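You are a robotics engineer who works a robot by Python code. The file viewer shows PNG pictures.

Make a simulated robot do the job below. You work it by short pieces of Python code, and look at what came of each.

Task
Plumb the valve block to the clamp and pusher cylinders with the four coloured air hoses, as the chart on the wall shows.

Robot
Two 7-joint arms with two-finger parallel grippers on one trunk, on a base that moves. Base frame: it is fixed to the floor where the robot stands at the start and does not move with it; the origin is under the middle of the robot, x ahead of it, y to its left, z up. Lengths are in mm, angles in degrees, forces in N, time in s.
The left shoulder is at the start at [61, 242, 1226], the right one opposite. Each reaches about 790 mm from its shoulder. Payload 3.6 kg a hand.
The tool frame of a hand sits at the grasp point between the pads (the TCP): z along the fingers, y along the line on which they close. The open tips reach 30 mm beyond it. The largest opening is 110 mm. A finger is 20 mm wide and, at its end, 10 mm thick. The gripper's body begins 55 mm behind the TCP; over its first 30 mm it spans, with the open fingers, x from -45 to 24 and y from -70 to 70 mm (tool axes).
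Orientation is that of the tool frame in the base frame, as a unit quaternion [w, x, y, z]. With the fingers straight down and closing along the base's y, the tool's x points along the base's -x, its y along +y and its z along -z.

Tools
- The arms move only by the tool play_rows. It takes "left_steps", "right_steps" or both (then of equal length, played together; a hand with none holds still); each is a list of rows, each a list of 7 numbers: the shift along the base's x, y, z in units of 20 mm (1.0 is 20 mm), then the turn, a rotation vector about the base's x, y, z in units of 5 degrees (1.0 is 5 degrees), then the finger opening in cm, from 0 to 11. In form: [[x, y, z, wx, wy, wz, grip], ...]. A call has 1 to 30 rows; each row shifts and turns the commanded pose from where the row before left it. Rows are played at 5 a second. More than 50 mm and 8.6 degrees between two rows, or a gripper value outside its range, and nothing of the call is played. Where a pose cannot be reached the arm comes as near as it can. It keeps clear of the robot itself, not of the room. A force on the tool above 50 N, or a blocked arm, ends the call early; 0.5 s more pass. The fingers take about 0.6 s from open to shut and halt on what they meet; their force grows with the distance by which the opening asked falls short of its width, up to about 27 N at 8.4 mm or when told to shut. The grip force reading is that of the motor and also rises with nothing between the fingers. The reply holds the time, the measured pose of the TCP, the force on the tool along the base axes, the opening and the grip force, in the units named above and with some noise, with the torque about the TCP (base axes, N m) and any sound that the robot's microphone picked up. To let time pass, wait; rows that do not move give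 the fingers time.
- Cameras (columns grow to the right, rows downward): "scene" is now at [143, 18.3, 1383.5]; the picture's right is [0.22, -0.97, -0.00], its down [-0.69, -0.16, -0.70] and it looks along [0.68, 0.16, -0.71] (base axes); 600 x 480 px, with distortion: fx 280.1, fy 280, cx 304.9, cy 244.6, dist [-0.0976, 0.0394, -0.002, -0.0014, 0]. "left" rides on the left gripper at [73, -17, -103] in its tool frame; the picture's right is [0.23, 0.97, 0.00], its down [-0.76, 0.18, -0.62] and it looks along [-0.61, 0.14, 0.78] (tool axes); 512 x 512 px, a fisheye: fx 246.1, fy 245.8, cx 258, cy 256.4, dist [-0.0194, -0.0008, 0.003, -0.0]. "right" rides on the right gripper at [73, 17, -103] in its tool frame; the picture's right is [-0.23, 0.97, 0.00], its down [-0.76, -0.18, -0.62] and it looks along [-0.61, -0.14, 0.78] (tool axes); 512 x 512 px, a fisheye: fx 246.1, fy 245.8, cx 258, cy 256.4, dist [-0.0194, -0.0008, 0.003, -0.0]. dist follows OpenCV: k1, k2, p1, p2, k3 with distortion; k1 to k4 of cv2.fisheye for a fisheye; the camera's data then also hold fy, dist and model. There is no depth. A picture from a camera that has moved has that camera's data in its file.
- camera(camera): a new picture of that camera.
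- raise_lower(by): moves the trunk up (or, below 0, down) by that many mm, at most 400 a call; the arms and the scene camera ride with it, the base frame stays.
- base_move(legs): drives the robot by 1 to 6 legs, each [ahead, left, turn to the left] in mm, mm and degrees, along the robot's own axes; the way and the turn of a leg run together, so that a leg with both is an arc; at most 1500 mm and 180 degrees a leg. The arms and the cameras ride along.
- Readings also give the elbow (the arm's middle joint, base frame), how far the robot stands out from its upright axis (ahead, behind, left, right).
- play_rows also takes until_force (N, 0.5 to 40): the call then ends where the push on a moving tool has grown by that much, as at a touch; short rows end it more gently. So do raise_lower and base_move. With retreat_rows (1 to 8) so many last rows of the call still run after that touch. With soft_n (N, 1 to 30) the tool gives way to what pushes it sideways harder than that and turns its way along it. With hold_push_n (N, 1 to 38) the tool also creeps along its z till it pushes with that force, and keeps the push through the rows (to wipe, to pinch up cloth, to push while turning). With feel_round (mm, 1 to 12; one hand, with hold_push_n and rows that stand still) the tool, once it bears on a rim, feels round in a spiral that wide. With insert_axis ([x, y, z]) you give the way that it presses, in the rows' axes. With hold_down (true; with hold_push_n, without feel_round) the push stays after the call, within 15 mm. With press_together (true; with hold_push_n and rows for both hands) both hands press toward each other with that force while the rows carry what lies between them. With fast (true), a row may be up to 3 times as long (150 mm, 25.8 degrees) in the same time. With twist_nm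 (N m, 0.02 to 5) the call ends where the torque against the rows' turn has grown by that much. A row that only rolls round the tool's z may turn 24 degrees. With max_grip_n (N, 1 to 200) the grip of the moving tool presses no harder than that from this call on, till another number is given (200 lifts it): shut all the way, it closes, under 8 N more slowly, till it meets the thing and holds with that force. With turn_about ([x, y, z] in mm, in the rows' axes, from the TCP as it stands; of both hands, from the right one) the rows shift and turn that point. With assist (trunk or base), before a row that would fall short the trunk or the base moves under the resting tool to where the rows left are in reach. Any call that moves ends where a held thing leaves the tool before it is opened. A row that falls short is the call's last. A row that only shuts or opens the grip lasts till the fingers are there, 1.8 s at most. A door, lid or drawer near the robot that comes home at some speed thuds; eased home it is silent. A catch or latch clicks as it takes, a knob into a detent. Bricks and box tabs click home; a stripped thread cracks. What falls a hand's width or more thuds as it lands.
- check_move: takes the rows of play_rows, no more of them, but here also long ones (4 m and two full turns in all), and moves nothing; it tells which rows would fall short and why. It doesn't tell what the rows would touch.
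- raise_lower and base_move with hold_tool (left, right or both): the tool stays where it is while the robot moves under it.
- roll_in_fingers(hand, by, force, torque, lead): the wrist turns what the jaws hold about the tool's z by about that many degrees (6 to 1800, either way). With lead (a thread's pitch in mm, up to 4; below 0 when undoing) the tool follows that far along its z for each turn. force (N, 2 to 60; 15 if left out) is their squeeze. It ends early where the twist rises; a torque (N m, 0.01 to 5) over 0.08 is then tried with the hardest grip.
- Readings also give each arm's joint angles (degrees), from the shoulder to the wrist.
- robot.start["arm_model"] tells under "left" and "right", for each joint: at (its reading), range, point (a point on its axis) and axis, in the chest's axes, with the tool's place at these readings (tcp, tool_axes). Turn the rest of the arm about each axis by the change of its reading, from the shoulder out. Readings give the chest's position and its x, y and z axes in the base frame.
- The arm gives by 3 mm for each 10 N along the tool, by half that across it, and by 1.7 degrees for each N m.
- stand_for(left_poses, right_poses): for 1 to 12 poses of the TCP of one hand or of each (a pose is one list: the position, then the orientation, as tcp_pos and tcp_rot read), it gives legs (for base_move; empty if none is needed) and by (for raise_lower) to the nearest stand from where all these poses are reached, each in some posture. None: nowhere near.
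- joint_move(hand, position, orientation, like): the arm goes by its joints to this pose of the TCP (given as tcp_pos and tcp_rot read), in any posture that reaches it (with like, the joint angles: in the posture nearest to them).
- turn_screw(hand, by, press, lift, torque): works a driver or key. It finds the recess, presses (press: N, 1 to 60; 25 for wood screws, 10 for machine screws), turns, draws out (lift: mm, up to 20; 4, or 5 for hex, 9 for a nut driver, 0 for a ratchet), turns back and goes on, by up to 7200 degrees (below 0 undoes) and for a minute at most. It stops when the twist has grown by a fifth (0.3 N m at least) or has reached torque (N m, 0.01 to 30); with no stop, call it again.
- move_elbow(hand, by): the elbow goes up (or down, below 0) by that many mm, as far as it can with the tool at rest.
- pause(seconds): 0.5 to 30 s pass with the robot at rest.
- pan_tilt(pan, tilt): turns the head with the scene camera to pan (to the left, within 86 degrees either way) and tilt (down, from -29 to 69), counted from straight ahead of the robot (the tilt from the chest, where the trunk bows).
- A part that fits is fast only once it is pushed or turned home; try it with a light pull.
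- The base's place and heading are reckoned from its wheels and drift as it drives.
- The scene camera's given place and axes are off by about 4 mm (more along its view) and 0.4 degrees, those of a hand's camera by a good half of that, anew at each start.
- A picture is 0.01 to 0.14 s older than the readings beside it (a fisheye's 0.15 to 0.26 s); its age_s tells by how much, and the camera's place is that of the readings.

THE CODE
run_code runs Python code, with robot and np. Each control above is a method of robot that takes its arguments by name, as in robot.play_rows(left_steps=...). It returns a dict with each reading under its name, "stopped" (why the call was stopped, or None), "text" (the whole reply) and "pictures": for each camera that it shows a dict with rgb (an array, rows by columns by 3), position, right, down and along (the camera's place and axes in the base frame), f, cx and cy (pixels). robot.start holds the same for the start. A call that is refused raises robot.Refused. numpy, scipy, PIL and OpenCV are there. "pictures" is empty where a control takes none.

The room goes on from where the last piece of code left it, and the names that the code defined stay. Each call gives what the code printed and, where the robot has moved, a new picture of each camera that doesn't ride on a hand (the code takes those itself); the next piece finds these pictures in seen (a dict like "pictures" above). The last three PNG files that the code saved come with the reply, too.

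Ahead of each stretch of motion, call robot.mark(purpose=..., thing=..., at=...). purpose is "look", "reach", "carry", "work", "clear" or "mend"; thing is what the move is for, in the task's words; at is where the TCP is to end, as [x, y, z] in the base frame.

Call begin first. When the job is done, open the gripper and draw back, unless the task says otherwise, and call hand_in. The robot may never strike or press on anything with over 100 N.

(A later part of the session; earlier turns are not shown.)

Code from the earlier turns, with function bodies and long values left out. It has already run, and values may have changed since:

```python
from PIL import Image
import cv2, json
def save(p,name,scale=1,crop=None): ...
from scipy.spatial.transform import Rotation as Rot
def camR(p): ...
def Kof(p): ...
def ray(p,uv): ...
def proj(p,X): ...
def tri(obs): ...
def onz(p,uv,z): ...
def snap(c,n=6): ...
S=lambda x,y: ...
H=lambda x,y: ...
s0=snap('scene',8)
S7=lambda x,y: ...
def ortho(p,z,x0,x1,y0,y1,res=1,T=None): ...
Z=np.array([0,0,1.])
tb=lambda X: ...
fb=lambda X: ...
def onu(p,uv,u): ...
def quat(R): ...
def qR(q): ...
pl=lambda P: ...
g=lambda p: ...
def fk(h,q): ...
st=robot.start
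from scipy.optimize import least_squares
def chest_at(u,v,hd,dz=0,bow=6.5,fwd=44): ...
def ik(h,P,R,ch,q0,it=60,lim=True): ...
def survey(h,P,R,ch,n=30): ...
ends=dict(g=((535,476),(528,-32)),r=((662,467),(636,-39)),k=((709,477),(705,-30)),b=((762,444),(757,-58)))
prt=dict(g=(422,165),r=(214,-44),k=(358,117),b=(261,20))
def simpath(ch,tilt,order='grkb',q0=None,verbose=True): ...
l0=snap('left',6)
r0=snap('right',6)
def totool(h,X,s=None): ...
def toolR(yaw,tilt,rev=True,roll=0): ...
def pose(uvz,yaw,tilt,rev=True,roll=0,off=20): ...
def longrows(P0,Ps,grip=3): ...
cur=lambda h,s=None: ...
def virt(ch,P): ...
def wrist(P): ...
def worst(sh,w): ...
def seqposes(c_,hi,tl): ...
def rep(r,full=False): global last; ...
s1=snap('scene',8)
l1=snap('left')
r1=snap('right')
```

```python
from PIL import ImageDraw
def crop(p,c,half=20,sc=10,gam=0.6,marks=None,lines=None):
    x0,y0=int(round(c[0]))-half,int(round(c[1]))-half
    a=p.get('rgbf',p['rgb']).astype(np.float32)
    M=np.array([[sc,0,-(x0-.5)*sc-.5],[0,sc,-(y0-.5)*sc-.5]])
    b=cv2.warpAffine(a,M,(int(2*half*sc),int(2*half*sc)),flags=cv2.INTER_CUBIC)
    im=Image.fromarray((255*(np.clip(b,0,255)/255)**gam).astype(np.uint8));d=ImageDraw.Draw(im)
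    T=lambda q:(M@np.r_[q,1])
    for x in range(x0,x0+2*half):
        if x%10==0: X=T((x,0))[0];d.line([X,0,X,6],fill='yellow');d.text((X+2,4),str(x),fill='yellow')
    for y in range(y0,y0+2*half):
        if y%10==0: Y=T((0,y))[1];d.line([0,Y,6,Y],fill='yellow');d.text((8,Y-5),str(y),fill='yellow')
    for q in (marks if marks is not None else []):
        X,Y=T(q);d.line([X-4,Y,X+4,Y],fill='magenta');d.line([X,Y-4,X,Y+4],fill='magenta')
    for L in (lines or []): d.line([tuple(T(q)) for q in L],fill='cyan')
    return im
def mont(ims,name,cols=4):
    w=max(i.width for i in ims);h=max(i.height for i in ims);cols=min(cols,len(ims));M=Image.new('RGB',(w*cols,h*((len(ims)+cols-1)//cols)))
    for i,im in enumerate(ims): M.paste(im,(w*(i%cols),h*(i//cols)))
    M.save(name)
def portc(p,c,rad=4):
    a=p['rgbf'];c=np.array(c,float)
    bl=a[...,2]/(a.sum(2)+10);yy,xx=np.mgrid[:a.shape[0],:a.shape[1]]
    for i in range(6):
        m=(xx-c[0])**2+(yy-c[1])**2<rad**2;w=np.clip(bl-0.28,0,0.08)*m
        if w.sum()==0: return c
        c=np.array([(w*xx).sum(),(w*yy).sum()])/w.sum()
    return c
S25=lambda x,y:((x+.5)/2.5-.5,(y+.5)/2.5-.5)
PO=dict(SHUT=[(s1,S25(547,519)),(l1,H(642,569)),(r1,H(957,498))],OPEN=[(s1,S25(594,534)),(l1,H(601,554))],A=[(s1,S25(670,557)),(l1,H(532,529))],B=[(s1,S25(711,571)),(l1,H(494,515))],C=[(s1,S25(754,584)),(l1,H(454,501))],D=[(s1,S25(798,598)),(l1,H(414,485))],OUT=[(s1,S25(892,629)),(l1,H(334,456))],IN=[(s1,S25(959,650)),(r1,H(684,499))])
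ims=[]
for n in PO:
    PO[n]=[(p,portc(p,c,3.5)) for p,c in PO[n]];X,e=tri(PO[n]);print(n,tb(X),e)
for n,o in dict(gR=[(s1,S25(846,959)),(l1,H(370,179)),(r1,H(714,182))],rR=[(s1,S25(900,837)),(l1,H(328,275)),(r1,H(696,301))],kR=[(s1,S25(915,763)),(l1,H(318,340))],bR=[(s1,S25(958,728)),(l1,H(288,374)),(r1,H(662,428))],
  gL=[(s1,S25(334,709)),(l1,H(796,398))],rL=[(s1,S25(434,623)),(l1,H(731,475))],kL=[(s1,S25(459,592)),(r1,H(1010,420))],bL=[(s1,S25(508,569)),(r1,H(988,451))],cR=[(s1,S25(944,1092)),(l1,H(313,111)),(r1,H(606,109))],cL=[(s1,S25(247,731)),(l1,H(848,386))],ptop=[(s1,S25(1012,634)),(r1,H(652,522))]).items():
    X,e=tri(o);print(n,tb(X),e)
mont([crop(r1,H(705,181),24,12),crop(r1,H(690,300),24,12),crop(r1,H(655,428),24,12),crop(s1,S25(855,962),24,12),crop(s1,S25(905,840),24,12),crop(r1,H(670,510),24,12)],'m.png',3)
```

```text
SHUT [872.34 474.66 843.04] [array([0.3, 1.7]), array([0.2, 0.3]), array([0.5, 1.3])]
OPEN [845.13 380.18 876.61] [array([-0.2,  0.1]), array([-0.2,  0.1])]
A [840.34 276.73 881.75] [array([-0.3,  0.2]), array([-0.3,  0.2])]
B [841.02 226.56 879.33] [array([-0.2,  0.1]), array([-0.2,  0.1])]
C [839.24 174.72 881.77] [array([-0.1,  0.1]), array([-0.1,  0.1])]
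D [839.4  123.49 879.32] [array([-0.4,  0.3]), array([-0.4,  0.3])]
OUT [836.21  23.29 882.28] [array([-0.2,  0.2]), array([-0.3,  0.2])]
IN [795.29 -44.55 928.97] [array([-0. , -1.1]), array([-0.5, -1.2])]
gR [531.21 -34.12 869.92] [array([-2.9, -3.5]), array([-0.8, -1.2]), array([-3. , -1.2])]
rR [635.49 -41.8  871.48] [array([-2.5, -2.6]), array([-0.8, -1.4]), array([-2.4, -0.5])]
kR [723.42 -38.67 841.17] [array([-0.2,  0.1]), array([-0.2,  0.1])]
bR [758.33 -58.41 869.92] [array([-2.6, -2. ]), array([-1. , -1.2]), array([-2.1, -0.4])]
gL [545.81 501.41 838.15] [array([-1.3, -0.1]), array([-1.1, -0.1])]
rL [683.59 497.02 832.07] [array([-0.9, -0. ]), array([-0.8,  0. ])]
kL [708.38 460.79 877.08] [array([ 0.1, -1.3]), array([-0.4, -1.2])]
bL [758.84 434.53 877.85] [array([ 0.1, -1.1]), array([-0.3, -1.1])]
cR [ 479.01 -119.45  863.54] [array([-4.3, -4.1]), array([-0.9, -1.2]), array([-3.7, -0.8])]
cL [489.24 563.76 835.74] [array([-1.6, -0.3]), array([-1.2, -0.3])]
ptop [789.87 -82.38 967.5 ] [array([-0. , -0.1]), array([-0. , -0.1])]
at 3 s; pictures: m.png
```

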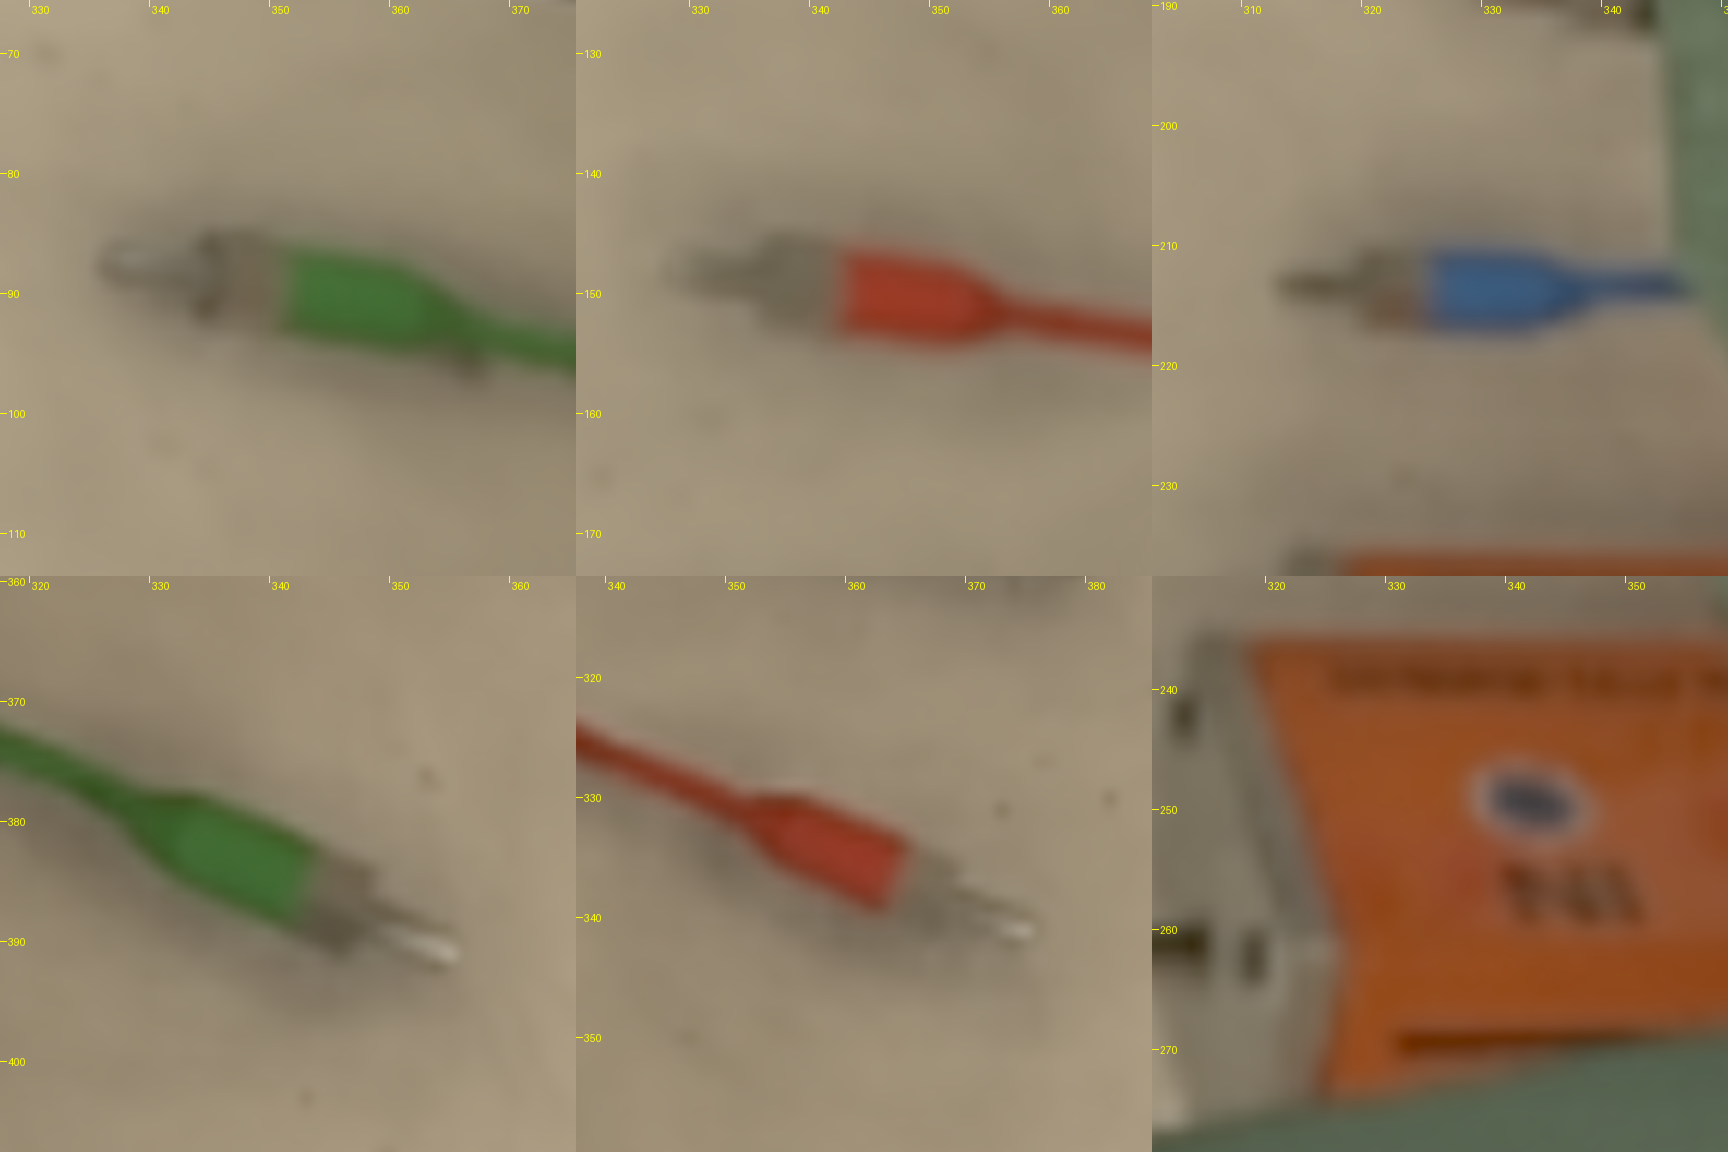

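```python
PICS={}  # id -> (pic, cam, stand)
OBS={}   # (id,name)->uv
def addpic(i,p,cam,stand=1): PICS[i]=(p,cam,stand);p['cam']=cam;p['stand']=stand;p['id']=i
for i,p,c_,s_ in [('s0',s0,'scene',0),('l0',l0,'left',0),('r0',r0,'right',0),('s1',s1,'scene',1),('l1',l1,'left',1),('r1',r1,'right',1)]: addpic(i,p,c_,s_)
def colw(p,col):
    a=p['rgbf'];n=a/(a.sum(2,keepdims=True)+6)
    if col=='g': return np.clip((n[...,1]-n[...,0]+0.04)/0.3,0,1)
    if col=='r': return np.clip((n[...,0]-0.46)/0.25,0,1)
    if col=='b': return np.clip((n[...,2]-n[...,0]+0.15)/0.45,0,1)
    v=a.sum(2);bg=cv2.medianBlur((v/3).astype(np.uint8),31)*3.+1;return np.clip((0.75-v/bg)/0.45,0,1)
def sleeve(p,c,col,X):
    w=colw(p,col);yy,xx=np.mgrid[:w.shape[0],:w.shape[1]];s=6*p['f']/np.linalg.norm(X-p['position']);c=np.array(c,float)
    for i in range(30):
        k=w*np.exp(-((xx-c[0])**2+(yy-c[1])**2)/(2*(1.3*s)**2));c=np.array([(k*xx).sum(),(k*yy).sum()])/k.sum()
    return c
man={'gR':dict(s0=S(945,1232),l0=H(233,344),r0=H(582,413),s1=S25(846,959),l1=H(370,179),r1=H(714,182)),
'gL':dict(s0=S(170,952),l0=H(632,499),r0=H(962,439),s1=S25(334,709),l1=H(796,398)),
'rR':dict(s0=S(985,1095),l0=H(219,419),r0=H(570,507),s1=S25(900,837),l1=H(328,275),r1=H(696,301)),
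'rL':dict(s0=S(283,848),l0=H(577,566),r0=H(924,517),s1=S25(434,623),l1=H(731,475)),
'kL':dict(s0=S(306,808),r0=H(915,543),s1=S25(459,592),r1=H(1010,420)),
'kR':dict(s0=S(985,1011),s1=S25(915,763),l1=H(318,340)),
'bR':dict(s0=S(1035,970),s1=S25(958,728),l1=H(288,374),r1=H(662,428)),
'bL':dict(s0=S(370,779),s1=S25(508,569),r1=H(988,451))}
for n,d in man.items():
    for i,c_ in d.items():
        c2=sleeve(PICS[i][0],c_,n[0],fb((*ends[n[0]]['LR'.index(n[1])],868)))
        OBS[i,n]=c2 if np.linalg.norm(c2-c_)<1.5 else np.array(c_)
for n in PO:
    for p,c_ in PO[n]: OBS[p['id'],n]=c_
for n,uv in dict(OPEN=(383,294),A=(589,344),B=(694,373),C=(806,402),D=(919,430),OUT=(1155,494),IN=(1319,539)).items(): OBS['s0',n]=portc(s0,S7(*uv),3.2)
for n,d in dict(cR=dict(s0=S(1101,1371),l0=H(185,283),r0=H(482,352),s1=S25(944,1092),l1=H(313,111),r1=H(606,109)),cL=dict(s0=S(47,984),r0=H(998,404),s1=S25(247,731),l1=H(848,386)),led2=dict(s0=S7(960,245),s1=S25(807,524),l1=H(398,545),r1=H(915,559)),led1=dict(s0=S7(724,189),l1=H(486,575))).items():
    for i,c_ in d.items(): OBS[i,n]=np.array(c_)
CAL={c_:np.zeros(6) for c_ in('scene','left','right')};DR=np.zeros(3);PT={};PE={}
def cor(p,cal=None,dr=None,pe=None):
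    k=(cal or CAL)[p['cam']];R=camR(p);o=p['position']+R@k[3:];R=R@Rot.from_rotvec(np.radians(k[:3])).as_matrix()
    if pe is not None: o=o+pe[3:];R=Rot.from_rotvec(np.radians(pe[:3])).as_matrix()@R
    if p.get('stand',1)==0:
        dr=DR if dr is None else dr;M=Rot.from_euler('z',dr[2],degrees=True).as_matrix();o=M@o+[dr[0],dr[1],0];R=M@R
    return dict(p,position=o,right=R[:,0],down=R[:,1],along=R[:,2])
PN=['SHUT','OPEN','A','B','C','D','OUT','IN'];EXTRA=[]
def BA(show=True):
    global DR
    names=sorted({n for i,n in OBS});ids=list(PICS)
    for n in names:
        if n not in PT: PT[n]=tri([(cor(PICS[i][0]),uv) for (i,m),uv in OBS.items() if m==n])[0]
    cams=list(CAL);N=len(names)
    x0=np.r_[np.concatenate([CAL[c_] for c_ in cams]),DR,np.concatenate([PT[n] for n in names]),np.zeros(6*len(ids))]
    ob={i:([names.index(n) for (j,n) in OBS if j==i],np.array([OBS[j,n] for (j,n) in OBS if j==i])) for i in ids}
    def f(x,dbg=False):
        cal={c_:x[6*k:6*k+6] for k,c_ in enumerate(cams)};dr=x[18:21];P=x[21:21+3*N].reshape(-1,3);pe=x[21+3*N:].reshape(-1,6)
        r=[cal['scene']/[.4,.4,.4,4,4,6],cal['left']/[.25,.25,.25,2.5,2.5,3.5],cal['right']/[.25,.25,.25,2.5,2.5,3.5],dr/[5,5,.5],(pe/[.06,.06,.06,.3,.3,.3]).ravel()]
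        for k,i in enumerate(ids):
            if not ob[i][0]: continue
            e=np.atleast_2d(proj(cor(PICS[i][0],cal,dr,pe[k]),P[ob[i][0]]))-ob[i][1];r.append(e.ravel()/0.4)
            if dbg: print(i,'rms',np.sqrt((e**2).mean()).round(2),[(names[j],q.round(1)) for j,q in zip(ob[i][0],e) if abs(q).max()>0.9])
        D=dict(zip(names,P));pz=np.array([D[n][2] for n in PN]);r.append((pz-pz.mean())/.3)
        sz=np.array([D[n][2] for n in man]);r.append((sz-sz.mean())/.5)
        for ex in EXTRA: r.append(np.ravel(ex(D,cal)))
        return np.concatenate(r)
    s=least_squares(f,x0,loss='soft_l1',f_scale=2);x=s.x;f(x,show)
    sd=np.sqrt(np.diag(np.linalg.inv(s.jac.T@s.jac)))
    for k,c_ in enumerate(cams): CAL[c_]=x[6*k:6*k+6];print(c_,CAL[c_],sd[6*k:6*k+6])
    DR=x[18:21];print('drift',DR)
    for k,n in enumerate(names):
        PT[n]=x[21+3*k:24+3*k]
        if show: print(n,tb(PT[n]),sd[21+3*k:24+3*k])
BA()
```

```text
s0 rms 1.73 [('cR', array([-1.2,  1.6])), ('led2', array([  1.5, -10.3]))]
l0 rms 0.35 []
r0 rms 0.76 [('cR', array([0.3, 2.6]))]
s1 rms 1.69 [('led2', array([-8.6, -5.8]))]
l1 rms 0.34 [('gL', array([-1. , -0.3])), ('led2', array([ 0.3, -1.3]))]
r1 rms 2.71 [('SHUT', array([11.2,  0.4])), ('led2', array([-2.3, -0.4]))]
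scene [-0.08  0.15  0.14 -6.74 -6.6   6.6 ] [0.2  0.19 0.16 2.59 2.93 3.02]
left [-0.15 -0.43 -0.18  1.2  -3.5  -0.3 ] [0.2  0.2  0.16 2.34 2.48 2.45]
right [ 0.06  0.21 -0.04 -3.25  2.    0.42] [0.2  0.17 0.16 2.82 2.21 2.62]
drift [ 6.52 -1.65 -0.26]
A [814.19 261.01 914.53] [5.86 3.94 5.82]
B [812.77 213.73 914.5 ] [5.67 3.47 5.82]
C [813.05 166.46 914.5 ] [5.53 3.06 5.82]
D [811.75 118.77 914.51] [5.38 2.75 5.82]
IN [810.7  -38.13 914.48] [4.98 2.62 5.81]
OPEN [814.43 354.04 914.49] [6.17 5.01 5.82]
OUT [810.89  25.55 914.51] [5.11 2.51 5.82]
SHUT [815.17 414.83 914.42] [6.38 5.83 5.82]
bL [764.84 440.58 873.12] [5.81 6.11 6.15]
bR [758.01 -55.32 873.32] [4.29 2.61 6.15]
cL [488.67 532.17 866.77] [3.54 7.85 6.5 ]
cR [ 480.47 -117.57  867.14] [2.51 2.48 6.27]
gL [541.39 467.2  873.07] [3.59 6.77 6.14]
gR [532.51 -32.19 872.87] [2.54 2.25 6.12]
kL [713.8  467.47 873.15] [5.31 6.53 6.15]
kR [707.3  -29.64 873.1 ] [3.84 2.47 6.15]
led1 [832.   215.9  989.42] [7.12 3.43 5.98]
led2 [ 764.44  116.63 1054.61] [5.92 2.63 5.75]
rL [666.43 457.53 873.13] [4.73 6.46 6.14]
rR [636.67 -38.83 872.95] [3.15 2.36 6.13]
at 3 s; pictures: none, as the robot has not moved
```

```python
OBS['r1','OPEN']=OBS.pop(('r1','SHUT'))
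PT['led2']=fb((832,120,989))
OBS['s0','led2']=np.array(S7(960,245))
print([(i,proj(cor(PICS[i][0]),PT['led2'])-OBS[i,'led2']) for i in('s0','s1','l1','r1')])
for i in('s0','s1','l1','r1'): OBS.pop((i,'led2'))
OBS.pop(('r0','cR'));OBS.pop(('s0','cR'))
BA()
o1=ortho(g(cor(s1)),872,480,830,-130,540,0.45,fb);Image.fromarray(o1).save('o.png')
```

```text
[('s0', array([ 0.5 , -0.01])), ('s1', array([1.02, 0.56])), ('l1', array([-0.64, -0.02])), ('r1', array([-33.53,   2.01]))]
s0 rms 0.21 []
l0 rms 0.3 []
r0 rms 0.28 []
s1 rms 0.2 []
l1 rms 0.29 [('gL', array([-1.2, -0.5]))]
r1 rms 0.25 []
scene [ 0.12 -0.06  0.09 -4.08 -4.15  7.15] [0.2  0.18 0.15 2.45 2.72 2.97]
left [-0.13 -0.35 -0.19  1.28 -2.35  0.24] [0.2  0.19 0.16 2.29 2.27 2.45]
right [-0.11  0.   -0.07 -2.83  1.59 -0.58] [0.2  0.16 0.16 2.66 2.11 2.6 ]
drift [ 4.44 -1.46 -0.22]
A [816.27 262.91 912.36] [5.66 3.83 5.64]
B [814.85 215.35 912.33] [5.48 3.37 5.64]
C [815.13 167.81 912.33] [5.34 2.97 5.64]
D [813.82 119.87 912.34] [5.19 2.66 5.64]
IN [813.13 -38.   912.28] [4.82 2.5  5.64]
OPEN [816.11 356.7  912.37] [5.93 4.89 5.64]
OUT [812.96  26.2  912.33] [4.93 2.4  5.64]
SHUT [817.51 418.61 912.34] [6.23 5.69 5.64]
bL [767.86 444.71 869.3 ] [5.66 5.97 5.98]
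bR [761.02 -55.25 869.57] [4.17 2.48 5.97]
cL [488.94 536.68 862.52] [3.45 7.67 6.35]
cR [ 481.28 -117.84  863.73] [2.43 2.37 6.09]
gL [542.06 470.83 869.27] [3.49 6.59 5.97]
gR [533.43 -32.35 869.23] [2.45 2.15 5.95]
kL [716.26 471.61 869.32] [5.18 6.36 5.98]
kR [709.83 -29.55 869.35] [3.73 2.35 5.97]
led1 [835.48 218.   986.6 ] [6.98 3.34 5.88]
rL [668.22 461.5  869.36] [4.6  6.3  5.97]
rR [638.52 -38.96 869.25] [3.05 2.24 5.96]
at 3 s; pictures: o.png
```

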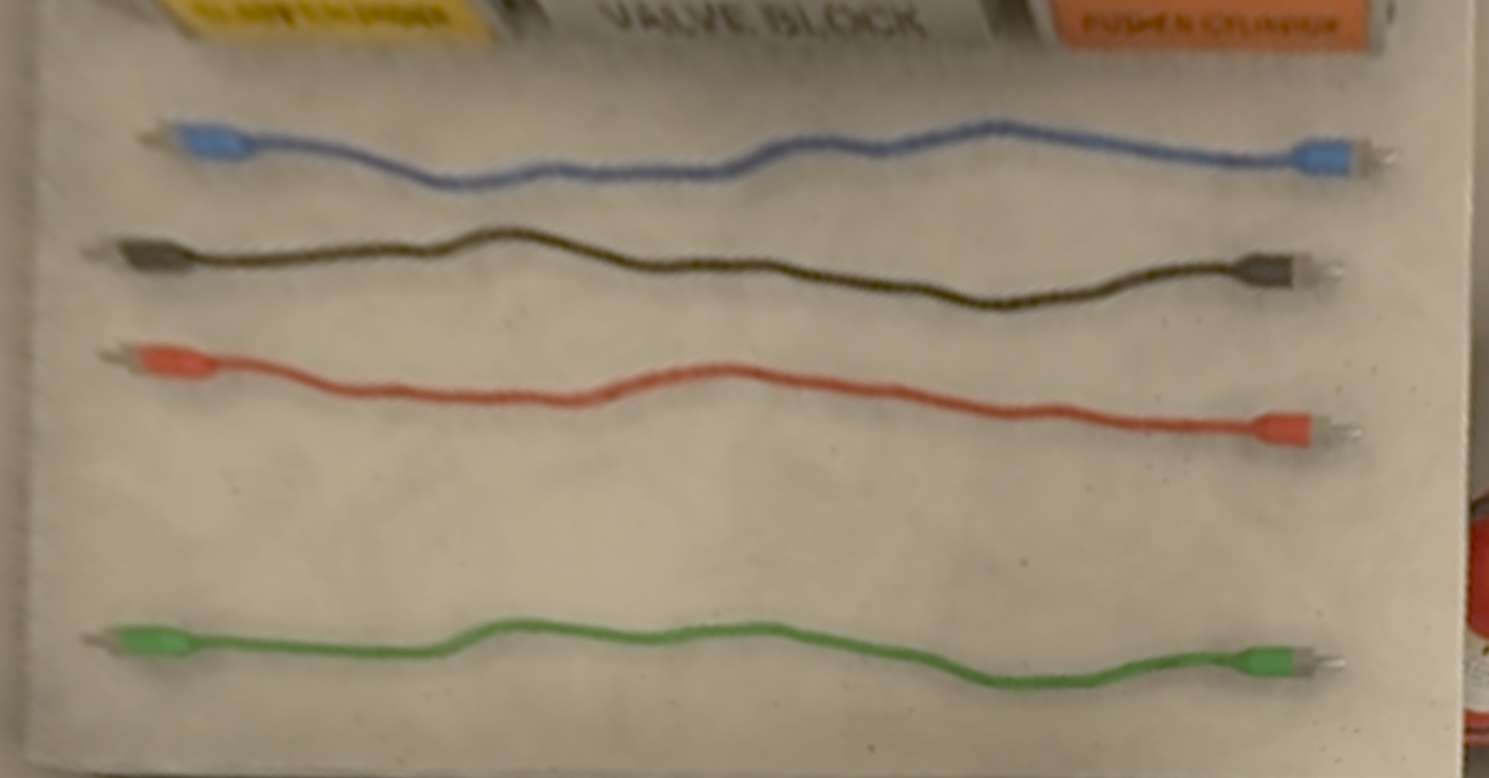

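```python
A0=np.radians(-12.15)
U=np.array([np.cos(A0),np.sin(A0),0]);V=np.array([-np.sin(A0),np.cos(A0),0]);B=np.array([U,V,Z]).T
for n in PT: print(n,tb(PT[n]))
print(np.array([np.r_[robot.camera(camera='left')['pictures']['left']['position']] for i in range(4)]))
from scipy.interpolate import PchipInterpolator
OFF=27.
def W2P(w): return pose(w[:3],w[3],w[4],True,w[5],OFF)     # w = u,v,z,yaw,tilt,roll,(grip mm)
def P2W(P,R,near=0):
    f=lambda a:Rot.from_matrix(toolR(a[0],a[1],True,a[2])@R.T).as_rotvec()
    x=tb(R[:,0]);y=np.degrees(np.arctan2(x[1],x[0]));y+=360*np.round((near-y)/360)
    return np.r_[tb(P+R[:,2]*OFF),least_squares(f,[y,0,0]).x]
HS=('left','right')
def now(h,r=None):
    r=r or last;return np.r_[P2W(*cur(h,r),near=90 if h=='left' else -90),r[h+'_grip_width']]
GR=dict(left=110.,right=110.);CMD={h:None for h in HS}
def plan(L=None,R=None,step=32,ang=7,n=None,ease=True):
    ws={h:w for h,w in zip(HS,(L,R)) if w is not None};Wp={}
    for h,w in ws.items():
        s=(now(h) if CMD[h] is None else CMD[h]).copy();s[6]=GR[h];Wp[h]=np.array([s]+[np.array(x,float) for x in w])
    d=np.max([np.maximum(np.linalg.norm(np.diff(w[:,:3],axis=0),axis=1)/step,np.linalg.norm(np.diff(w[:,3:6],axis=0),axis=1)/ang) for w in Wp.values()],0);d=np.maximum(d,.3)
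    t=np.r_[0,np.cumsum(d)];N=n or int(np.ceil(t[-1]*1.12+(2 if ease else 0)))
    while True:
        sp=np.ones(N)
        if ease and N>=4: sp[0]=.45;sp[-1]=.3;sp[-2]=.7;sp[1]=min(sp[1],.85)
        s=np.r_[0,np.cumsum(sp)]/sp.sum()*t[-1];out={};ok=True
        for h,w in Wp.items():
            X=PchipInterpolator(t,w)(s);Ps=[W2P(x) for x in X];rows=longrows(Ps[0],Ps[1:])
            for r_,x in zip(rows,X[1:]): r_[6]=float(np.clip(x[6]/10,0,11))
            a=np.array(rows);ok&=np.linalg.norm(a[:,:3],axis=1).max()<2.45 and np.linalg.norm(a[:,3:6],axis=1).max()<1.7
            out[h+'_steps']=rows
        if ok: return out,{h:w[-1] for h,w in Wp.items()}
        N+=1
def rep(r,full=False):
    global last
    last=r
    if full: print(r['text']);return
    print('t',r['time'],'stopped:',r['stopped'],{k:v for k,v in r.items() if k not in st and k!='taken'},'chest',r['chest position'])
    for h in HS: print(' ',h,now(h),'F',tb(r[h+'_force']).round(1),'gf',r[h+'_grip_force'],'elb',tb(r[h+'_elbow']).round(),'q',np.round(r[h+'_joint angles']))
def go(L=None,R=None,step=32,ang=7,n=None,ease=True,check=True,**kw):
    rows,end=plan(L,R,step,ang,n,ease)
    if check:
        c_=robot.check_move(**rows)['text']
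        if 'every row is in reach' not in c_: raise RuntimeError(c_)
    r=robot.play_rows(**rows,**kw)
    for h in end: GR[h]=end[h][6];CMD[h]=None if (r['stopped'] or 'hold_push_n' in kw or 'soft_n' in kw) else end[h]
    rep(r);return r
bl=tb(PT['bL']);br=tb(PT['bR'])
La=[[bl[0]-22,bl[1]-8,940,82,20,-2,44]];Ra=[[br[0]-20,br[1]+8,940,-82,20,2,40]]
rows,_=plan(La,Ra,step=38);print(len(rows['left_steps']),robot.check_move(**rows)['text'])
ends={c_:(tb(PT[c_+'L'])[:2],tb(PT[c_+'R'])[:2]) for c_ in 'bgrk'}
ends['b']=(bl[:2]-[12,0],br[:2]-[9,0])
def pose(uvz,yaw,tilt,rev=True,roll=0,off=27):
    R=toolR(yaw,tilt,rev,roll);return fb(uvz)-R[:,2]*off,R
for c_ in ('bg','rk'):
    print(robot.check_move(**{h+'_steps':longrows(cur(h,last),[P for cc in c_ for P in seqposes(cc,hi,20)]) for hi,h in enumerate(HS)})['text'])
```

```text
A [813.71 270.74 912.36]
B [812.75 223.16 912.33]
C [813.48 175.63 912.33]
D [812.63 127.67 912.34]
IN [813.46 -30.19 912.28]
OPEN [812.65 364.52 912.37]
OUT [812.67  34.   912.33]
SHUT [813.45 426.43 912.34]
bL [763.56 452.06 869.3 ]
bR [761.52 -47.94 869.57]
cL [483.76 541.35 862.52]
cR [ 482.38 -113.21  863.73]
gL [537.51 476.01 869.27]
gR [533.71 -27.22 869.23]
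kL [711.7  478.46 869.32]
kR [710.08 -22.74 869.35]
led1 [833.35 226.01 986.6 ]
led2 [830.81 127.98 989.  ]
rL [663.76 467.9  869.36]
rR [638.86 -32.83 869.25]
[[ 502.1   -3.8 1342.2]
 [ 502.1   -3.8 1342.2]
 [ 502.1   -3.8 1342.2]
 [ 502.1   -3.8 1342.2]]
20 every row is in reach
every row is in reach
every row is in reach
at 3 s; pictures: scene
```

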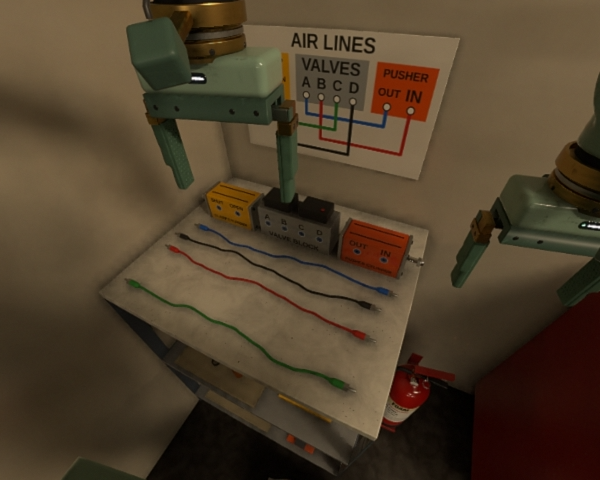

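```python
def mark(pu,th,w): robot.mark(purpose=pu,thing=th,at=[float(round(x,1)) for x in W2P(np.array(w,float))[0]])
print(now('left'),now('right'))
mark('reach','blue air hose',[bl[0]-12,bl[1],869,82,20,-2])
go(La,Ra,step=38)
s2=snap('scene',6);l2=snap('left');r2=snap('right')
addpic('s2',s2,'scene');addpic('l2',l2,'left');addpic('r2',r2,'right')
def full(p,name,sc=2.5,marks=None):
    crop(p,(256,256),256,sc,marks=[proj(cor(p),PT[n]) for n in PT] if marks is None else marks).save(name)
full(l2,'l.png');full(r2,'r.png')
```

```text
[ 559.27  134.01 1213.    191.92    0.11    0.    110.  ] [ 622.91 -178.9  1128.   -168.08    0.      0.    110.1 ]
t 8.4 stopped: None {"left joints allow a turn about the tool's z of": [110.0, -230.0], "right joints allow a turn about the tool's z of": [180.0, -210.0]} chest [234.7, -142.3, 1228.9]
  left [741.13 444.27 940.85  82.23  20.08  -1.87  44.6 ] F [ 0.4 -1.2  0.2] gf 0.0 elb [ 435.  372. 1146.] q [  76.   39.  -65.   60.   85. -108.  -57.]
  right [741.15 -39.04 940.2  -81.98  19.74   1.79  41.  ] F [-0.2  0.5 -0.1] gf 0.1 elb [ 625. -239. 1163.] q [  84.    2.  -87.   65.  118. -133.   26.]
at 8 s; pictures: scene, l.png, r.png
```

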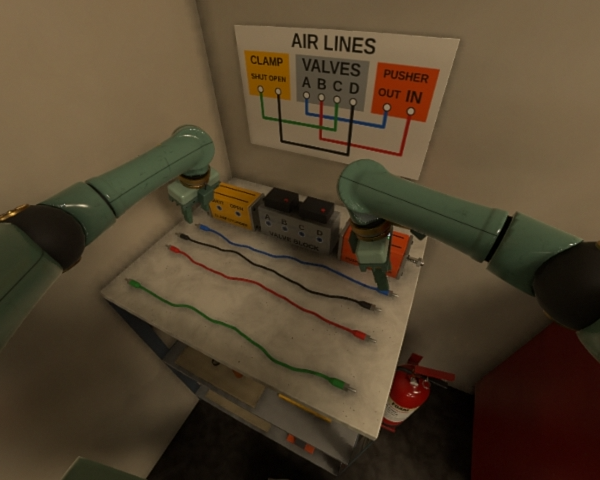

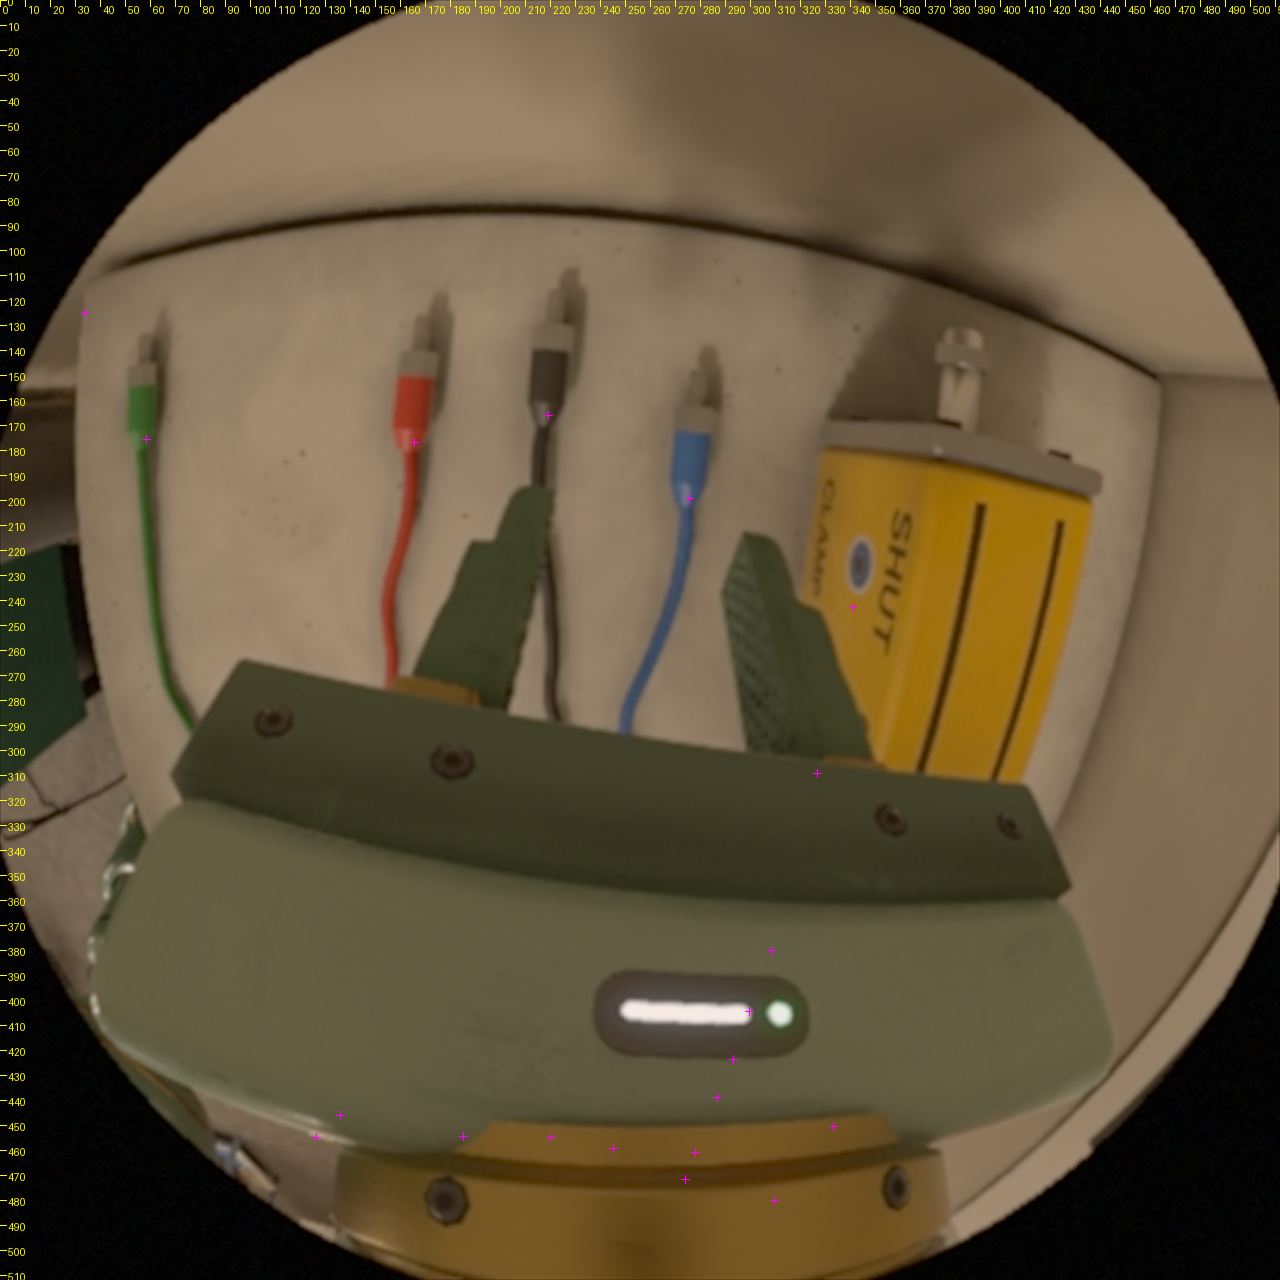

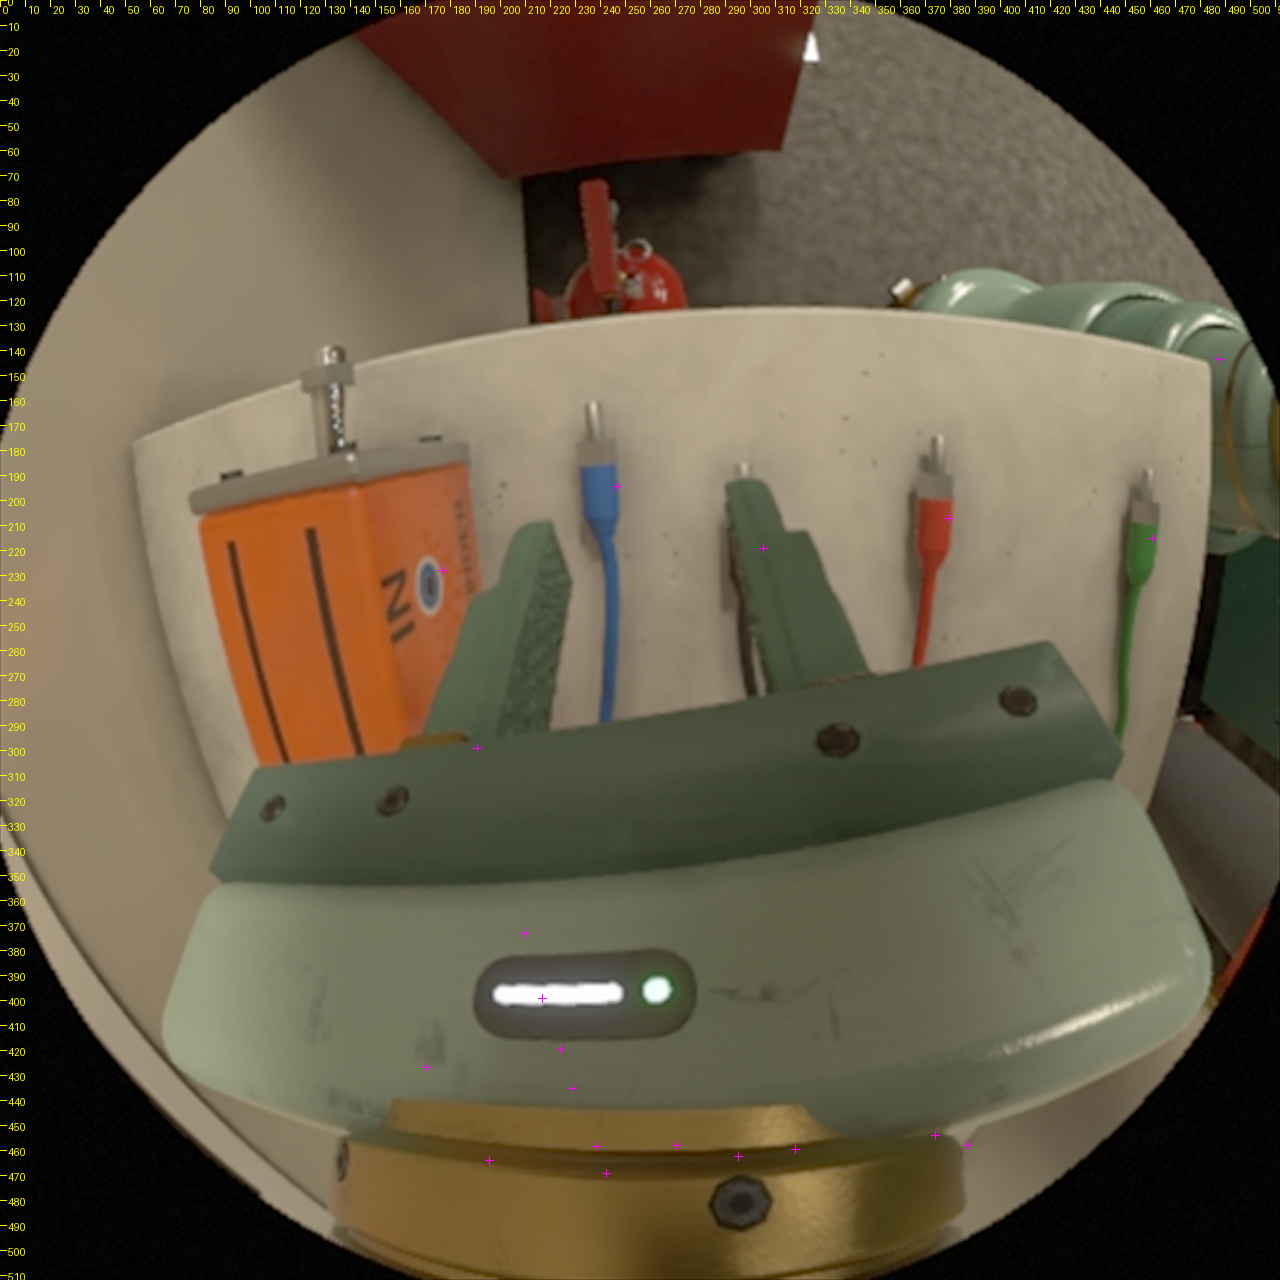

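```python
F=lambda x,y:np.array(((x+.5)/2.5-.5,(y+.5)/2.5-.5))
for n,c_ in dict(gL=(142,410),rL=(414,405),kL=(548,380),bL=(690,461)).items(): OBS['l2',n]=sleeve(l2,F(*c_),n[0],PT[n]);print(n,OBS['l2',n]-F(*c_))
for n,c_ in dict(gR=(1141,548),rR=(934,530),bR=(599,495)).items(): OBS['r2',n]=sleeve(r2,F(*c_),n[0],PT[n]);print(n,OBS['r2',n]-F(*c_))
OBS['l2','SHUT']=F(860,565);OBS['r2','IN']=F(429.5,586);OBS['r2','cR']=F(1209,363);OBS['l2','cL']=F(86,287)
BA()
mont([crop(l2,F(860,565),20,14),crop(r2,F(430,586),20,14),crop(l2,F(690,440),35,8),crop(r2,F(598,475),35,8),crop(l2,F(640,560),70,4),crop(r2,F(640,560),70,4)],'m.png',3)
```

```text
gL [-0.52  1.88]
rL [-0.68  2.15]
kL [0.69 0.62]
bL [-0.46  1.72]
gR [0.17 1.84]
rR [-0.36  1.35]
bR [0.97 2.02]
s0 rms 0.17 []
l0 rms 0.34 []
r0 rms 0.32 []
s1 rms 0.23 []
l1 rms 0.35 [('gL', array([-1.3, -0.7]))]
r1 rms 0.41 [('cR', array([-1. ,  0.3]))]
l2 rms 0.11 []
r2 rms 0.5 [('gR', array([ 0.1, -1.1])), ('cR', array([-0.,  1.]))]
scene [ 0.16 -0.18  0.19 -7.48 -5.75  8.05] [0.18 0.15 0.11 1.89 2.33 1.92]
left [-0.28 -0.09 -0.08  3.91 -0.67  1.76] [0.18 0.14 0.11 1.21 1.55 2.08]
right [-0.22  0.06  0.01  1.22  1.03  0.44] [0.18 0.12 0.11 0.89 1.17 2.15]
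drift [ 3.24 -0.94 -0.17]
A [817.73 278.81 909.19] [1.47 0.96 2.5 ]
B [816.62 230.73 909.15] [1.4  0.86 2.5 ]
C [817.24 182.73 909.16] [1.37 0.8  2.5 ]
D [816.25 134.34 909.17] [1.36 0.77 2.5 ]
IN [816.05 -24.7  909.15] [1.17 0.67 2.49]
OPEN [816.83 373.79 909.21] [1.45 1.21 2.5 ]
OUT [816.05  39.95 909.16] [1.33 0.78 2.5 ]
SHUT [818.43 437.61 909.08] [1.16 1.05 2.48]
bL [766.76 461.56 866.75] [0.98 1.04 2.38]
bR [763.83 -42.8  866.92] [0.86 0.66 2.39]
cL [484.77 552.85 859.09] [1.21 1.33 2.33]
cR [ 483.59 -108.95  859.42] [0.82 1.01 2.37]
gL [538.12 484.78 867.24] [1.06 1.12 2.31]
gR [534.8  -21.09 866.57] [0.72 0.82 2.32]
kL [714.99 488.51 866.65] [0.96 1.11 2.38]
kR [712.06 -16.98 866.78] [1.01 0.81 2.38]
led1 [837.35 233.19 984.14] [4.26 0.98 4.09]
rL [665.98 477.43 866.88] [0.94 1.08 2.35]
rR [640.55 -26.77 866.61] [0.7  0.66 2.35]
at 8 s; pictures: m.png
```

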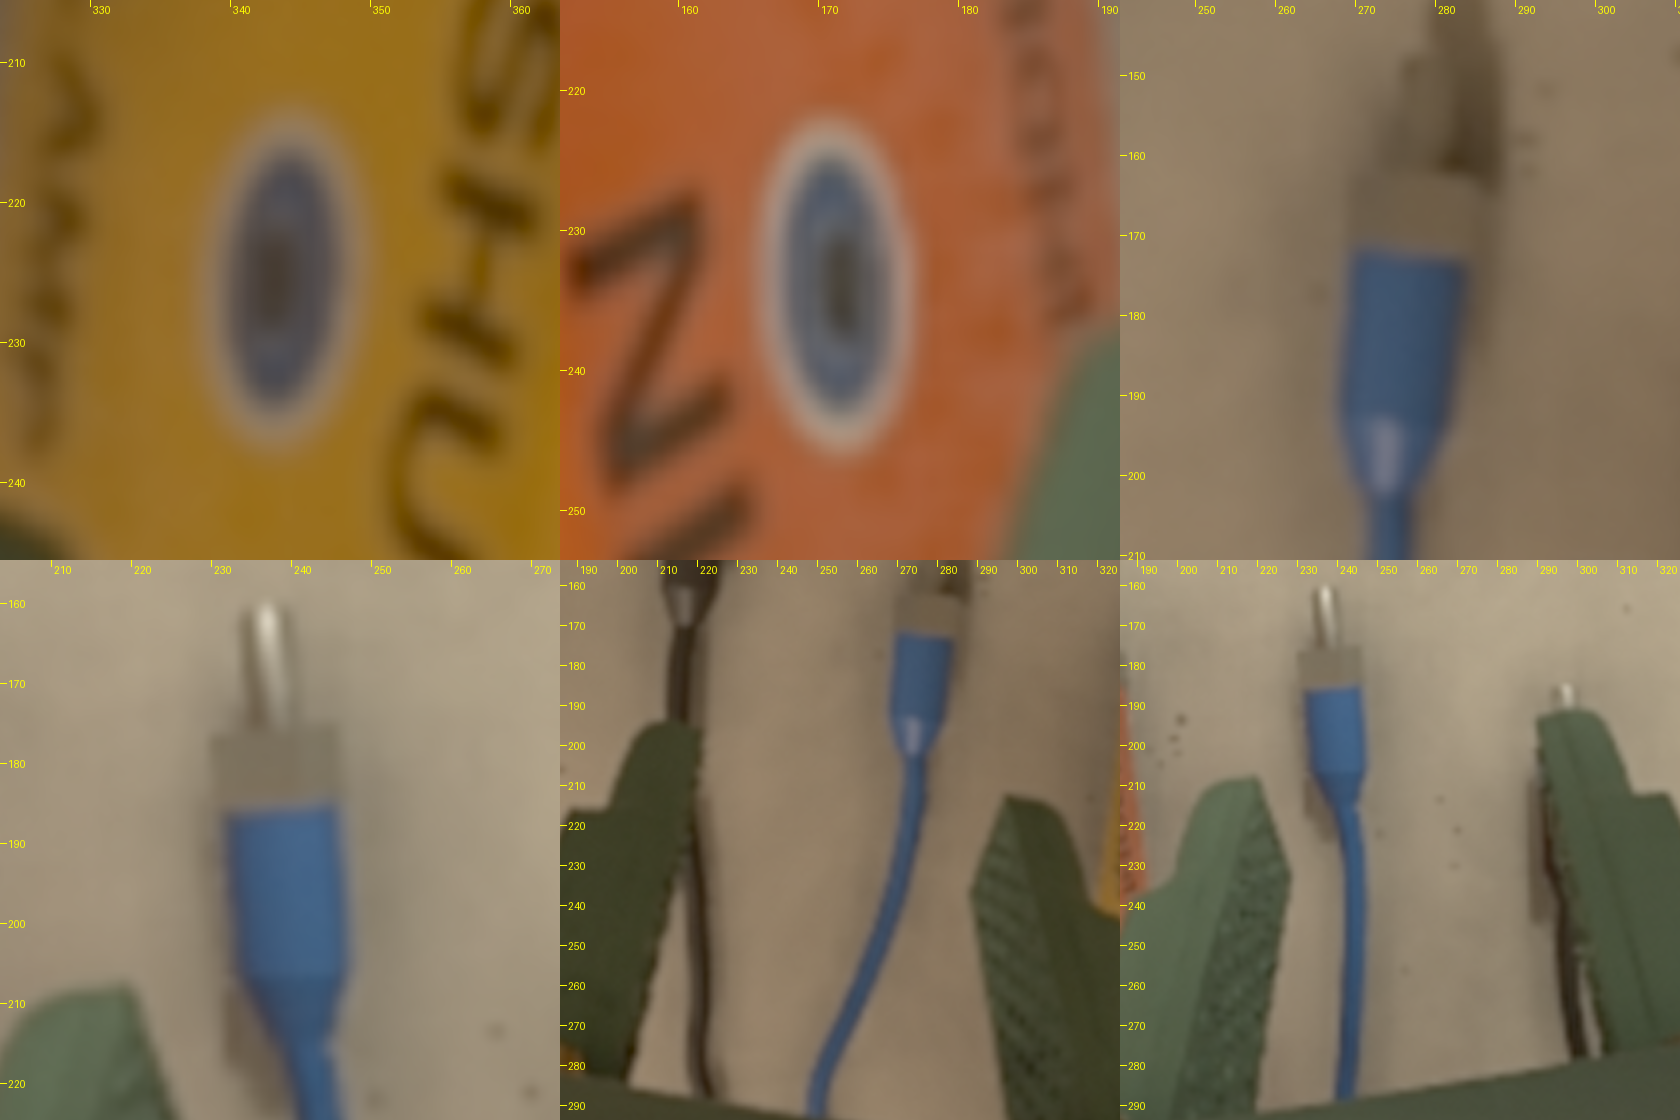

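```python
MT={}
for h,prs in dict(left=[(l0,st),(l2,last)],right=[(r0,st),(r2,last)]).items():
    for p,s_ in prs:
        P,R=cur(h,s_);print(h,R.T@(p['position']-P),np.round((R.T@camR(p)).T,4).tolist())
ims=[crop(l2,F(*c_),12,16) for c_ in [(273,720),(451,761),(891,820),(1010,826),(551,490),(744,533),(721,592),(245,660)]]+[crop(r2,F(*c_),12,16) for c_ in [(272,809),(392,801),(838,740),(1018,702),(550,520),(572,580),(724,485),(1050,642)]]
mont(ims,'m.png',4)
```

```text
left [  73.13  -17.35 -102.5 ] [[0.226, 0.9741, -0.0002], [-0.7622, 0.1767, -0.6227], [-0.6065, 0.1409, 0.7825]]
left [  73.16  -17.16 -104.46] [[0.2259, 0.9741, 0.0007], [-0.7608, 0.1769, -0.6244], [-0.6083, 0.1405, 0.7811]]
right [  71.9    16.9  -102.43] [[-0.2287, 0.9735, -0.0014], [-0.7619, -0.1799, -0.6222], [-0.606, -0.1412, 0.7828]]
right [  73.11   17.01 -104.01] [[-0.228, 0.9737, 0.0004], [-0.7633, -0.1784, -0.6209], [-0.6045, -0.1418, 0.7839]]
at 8 s; pictures: m.png
```

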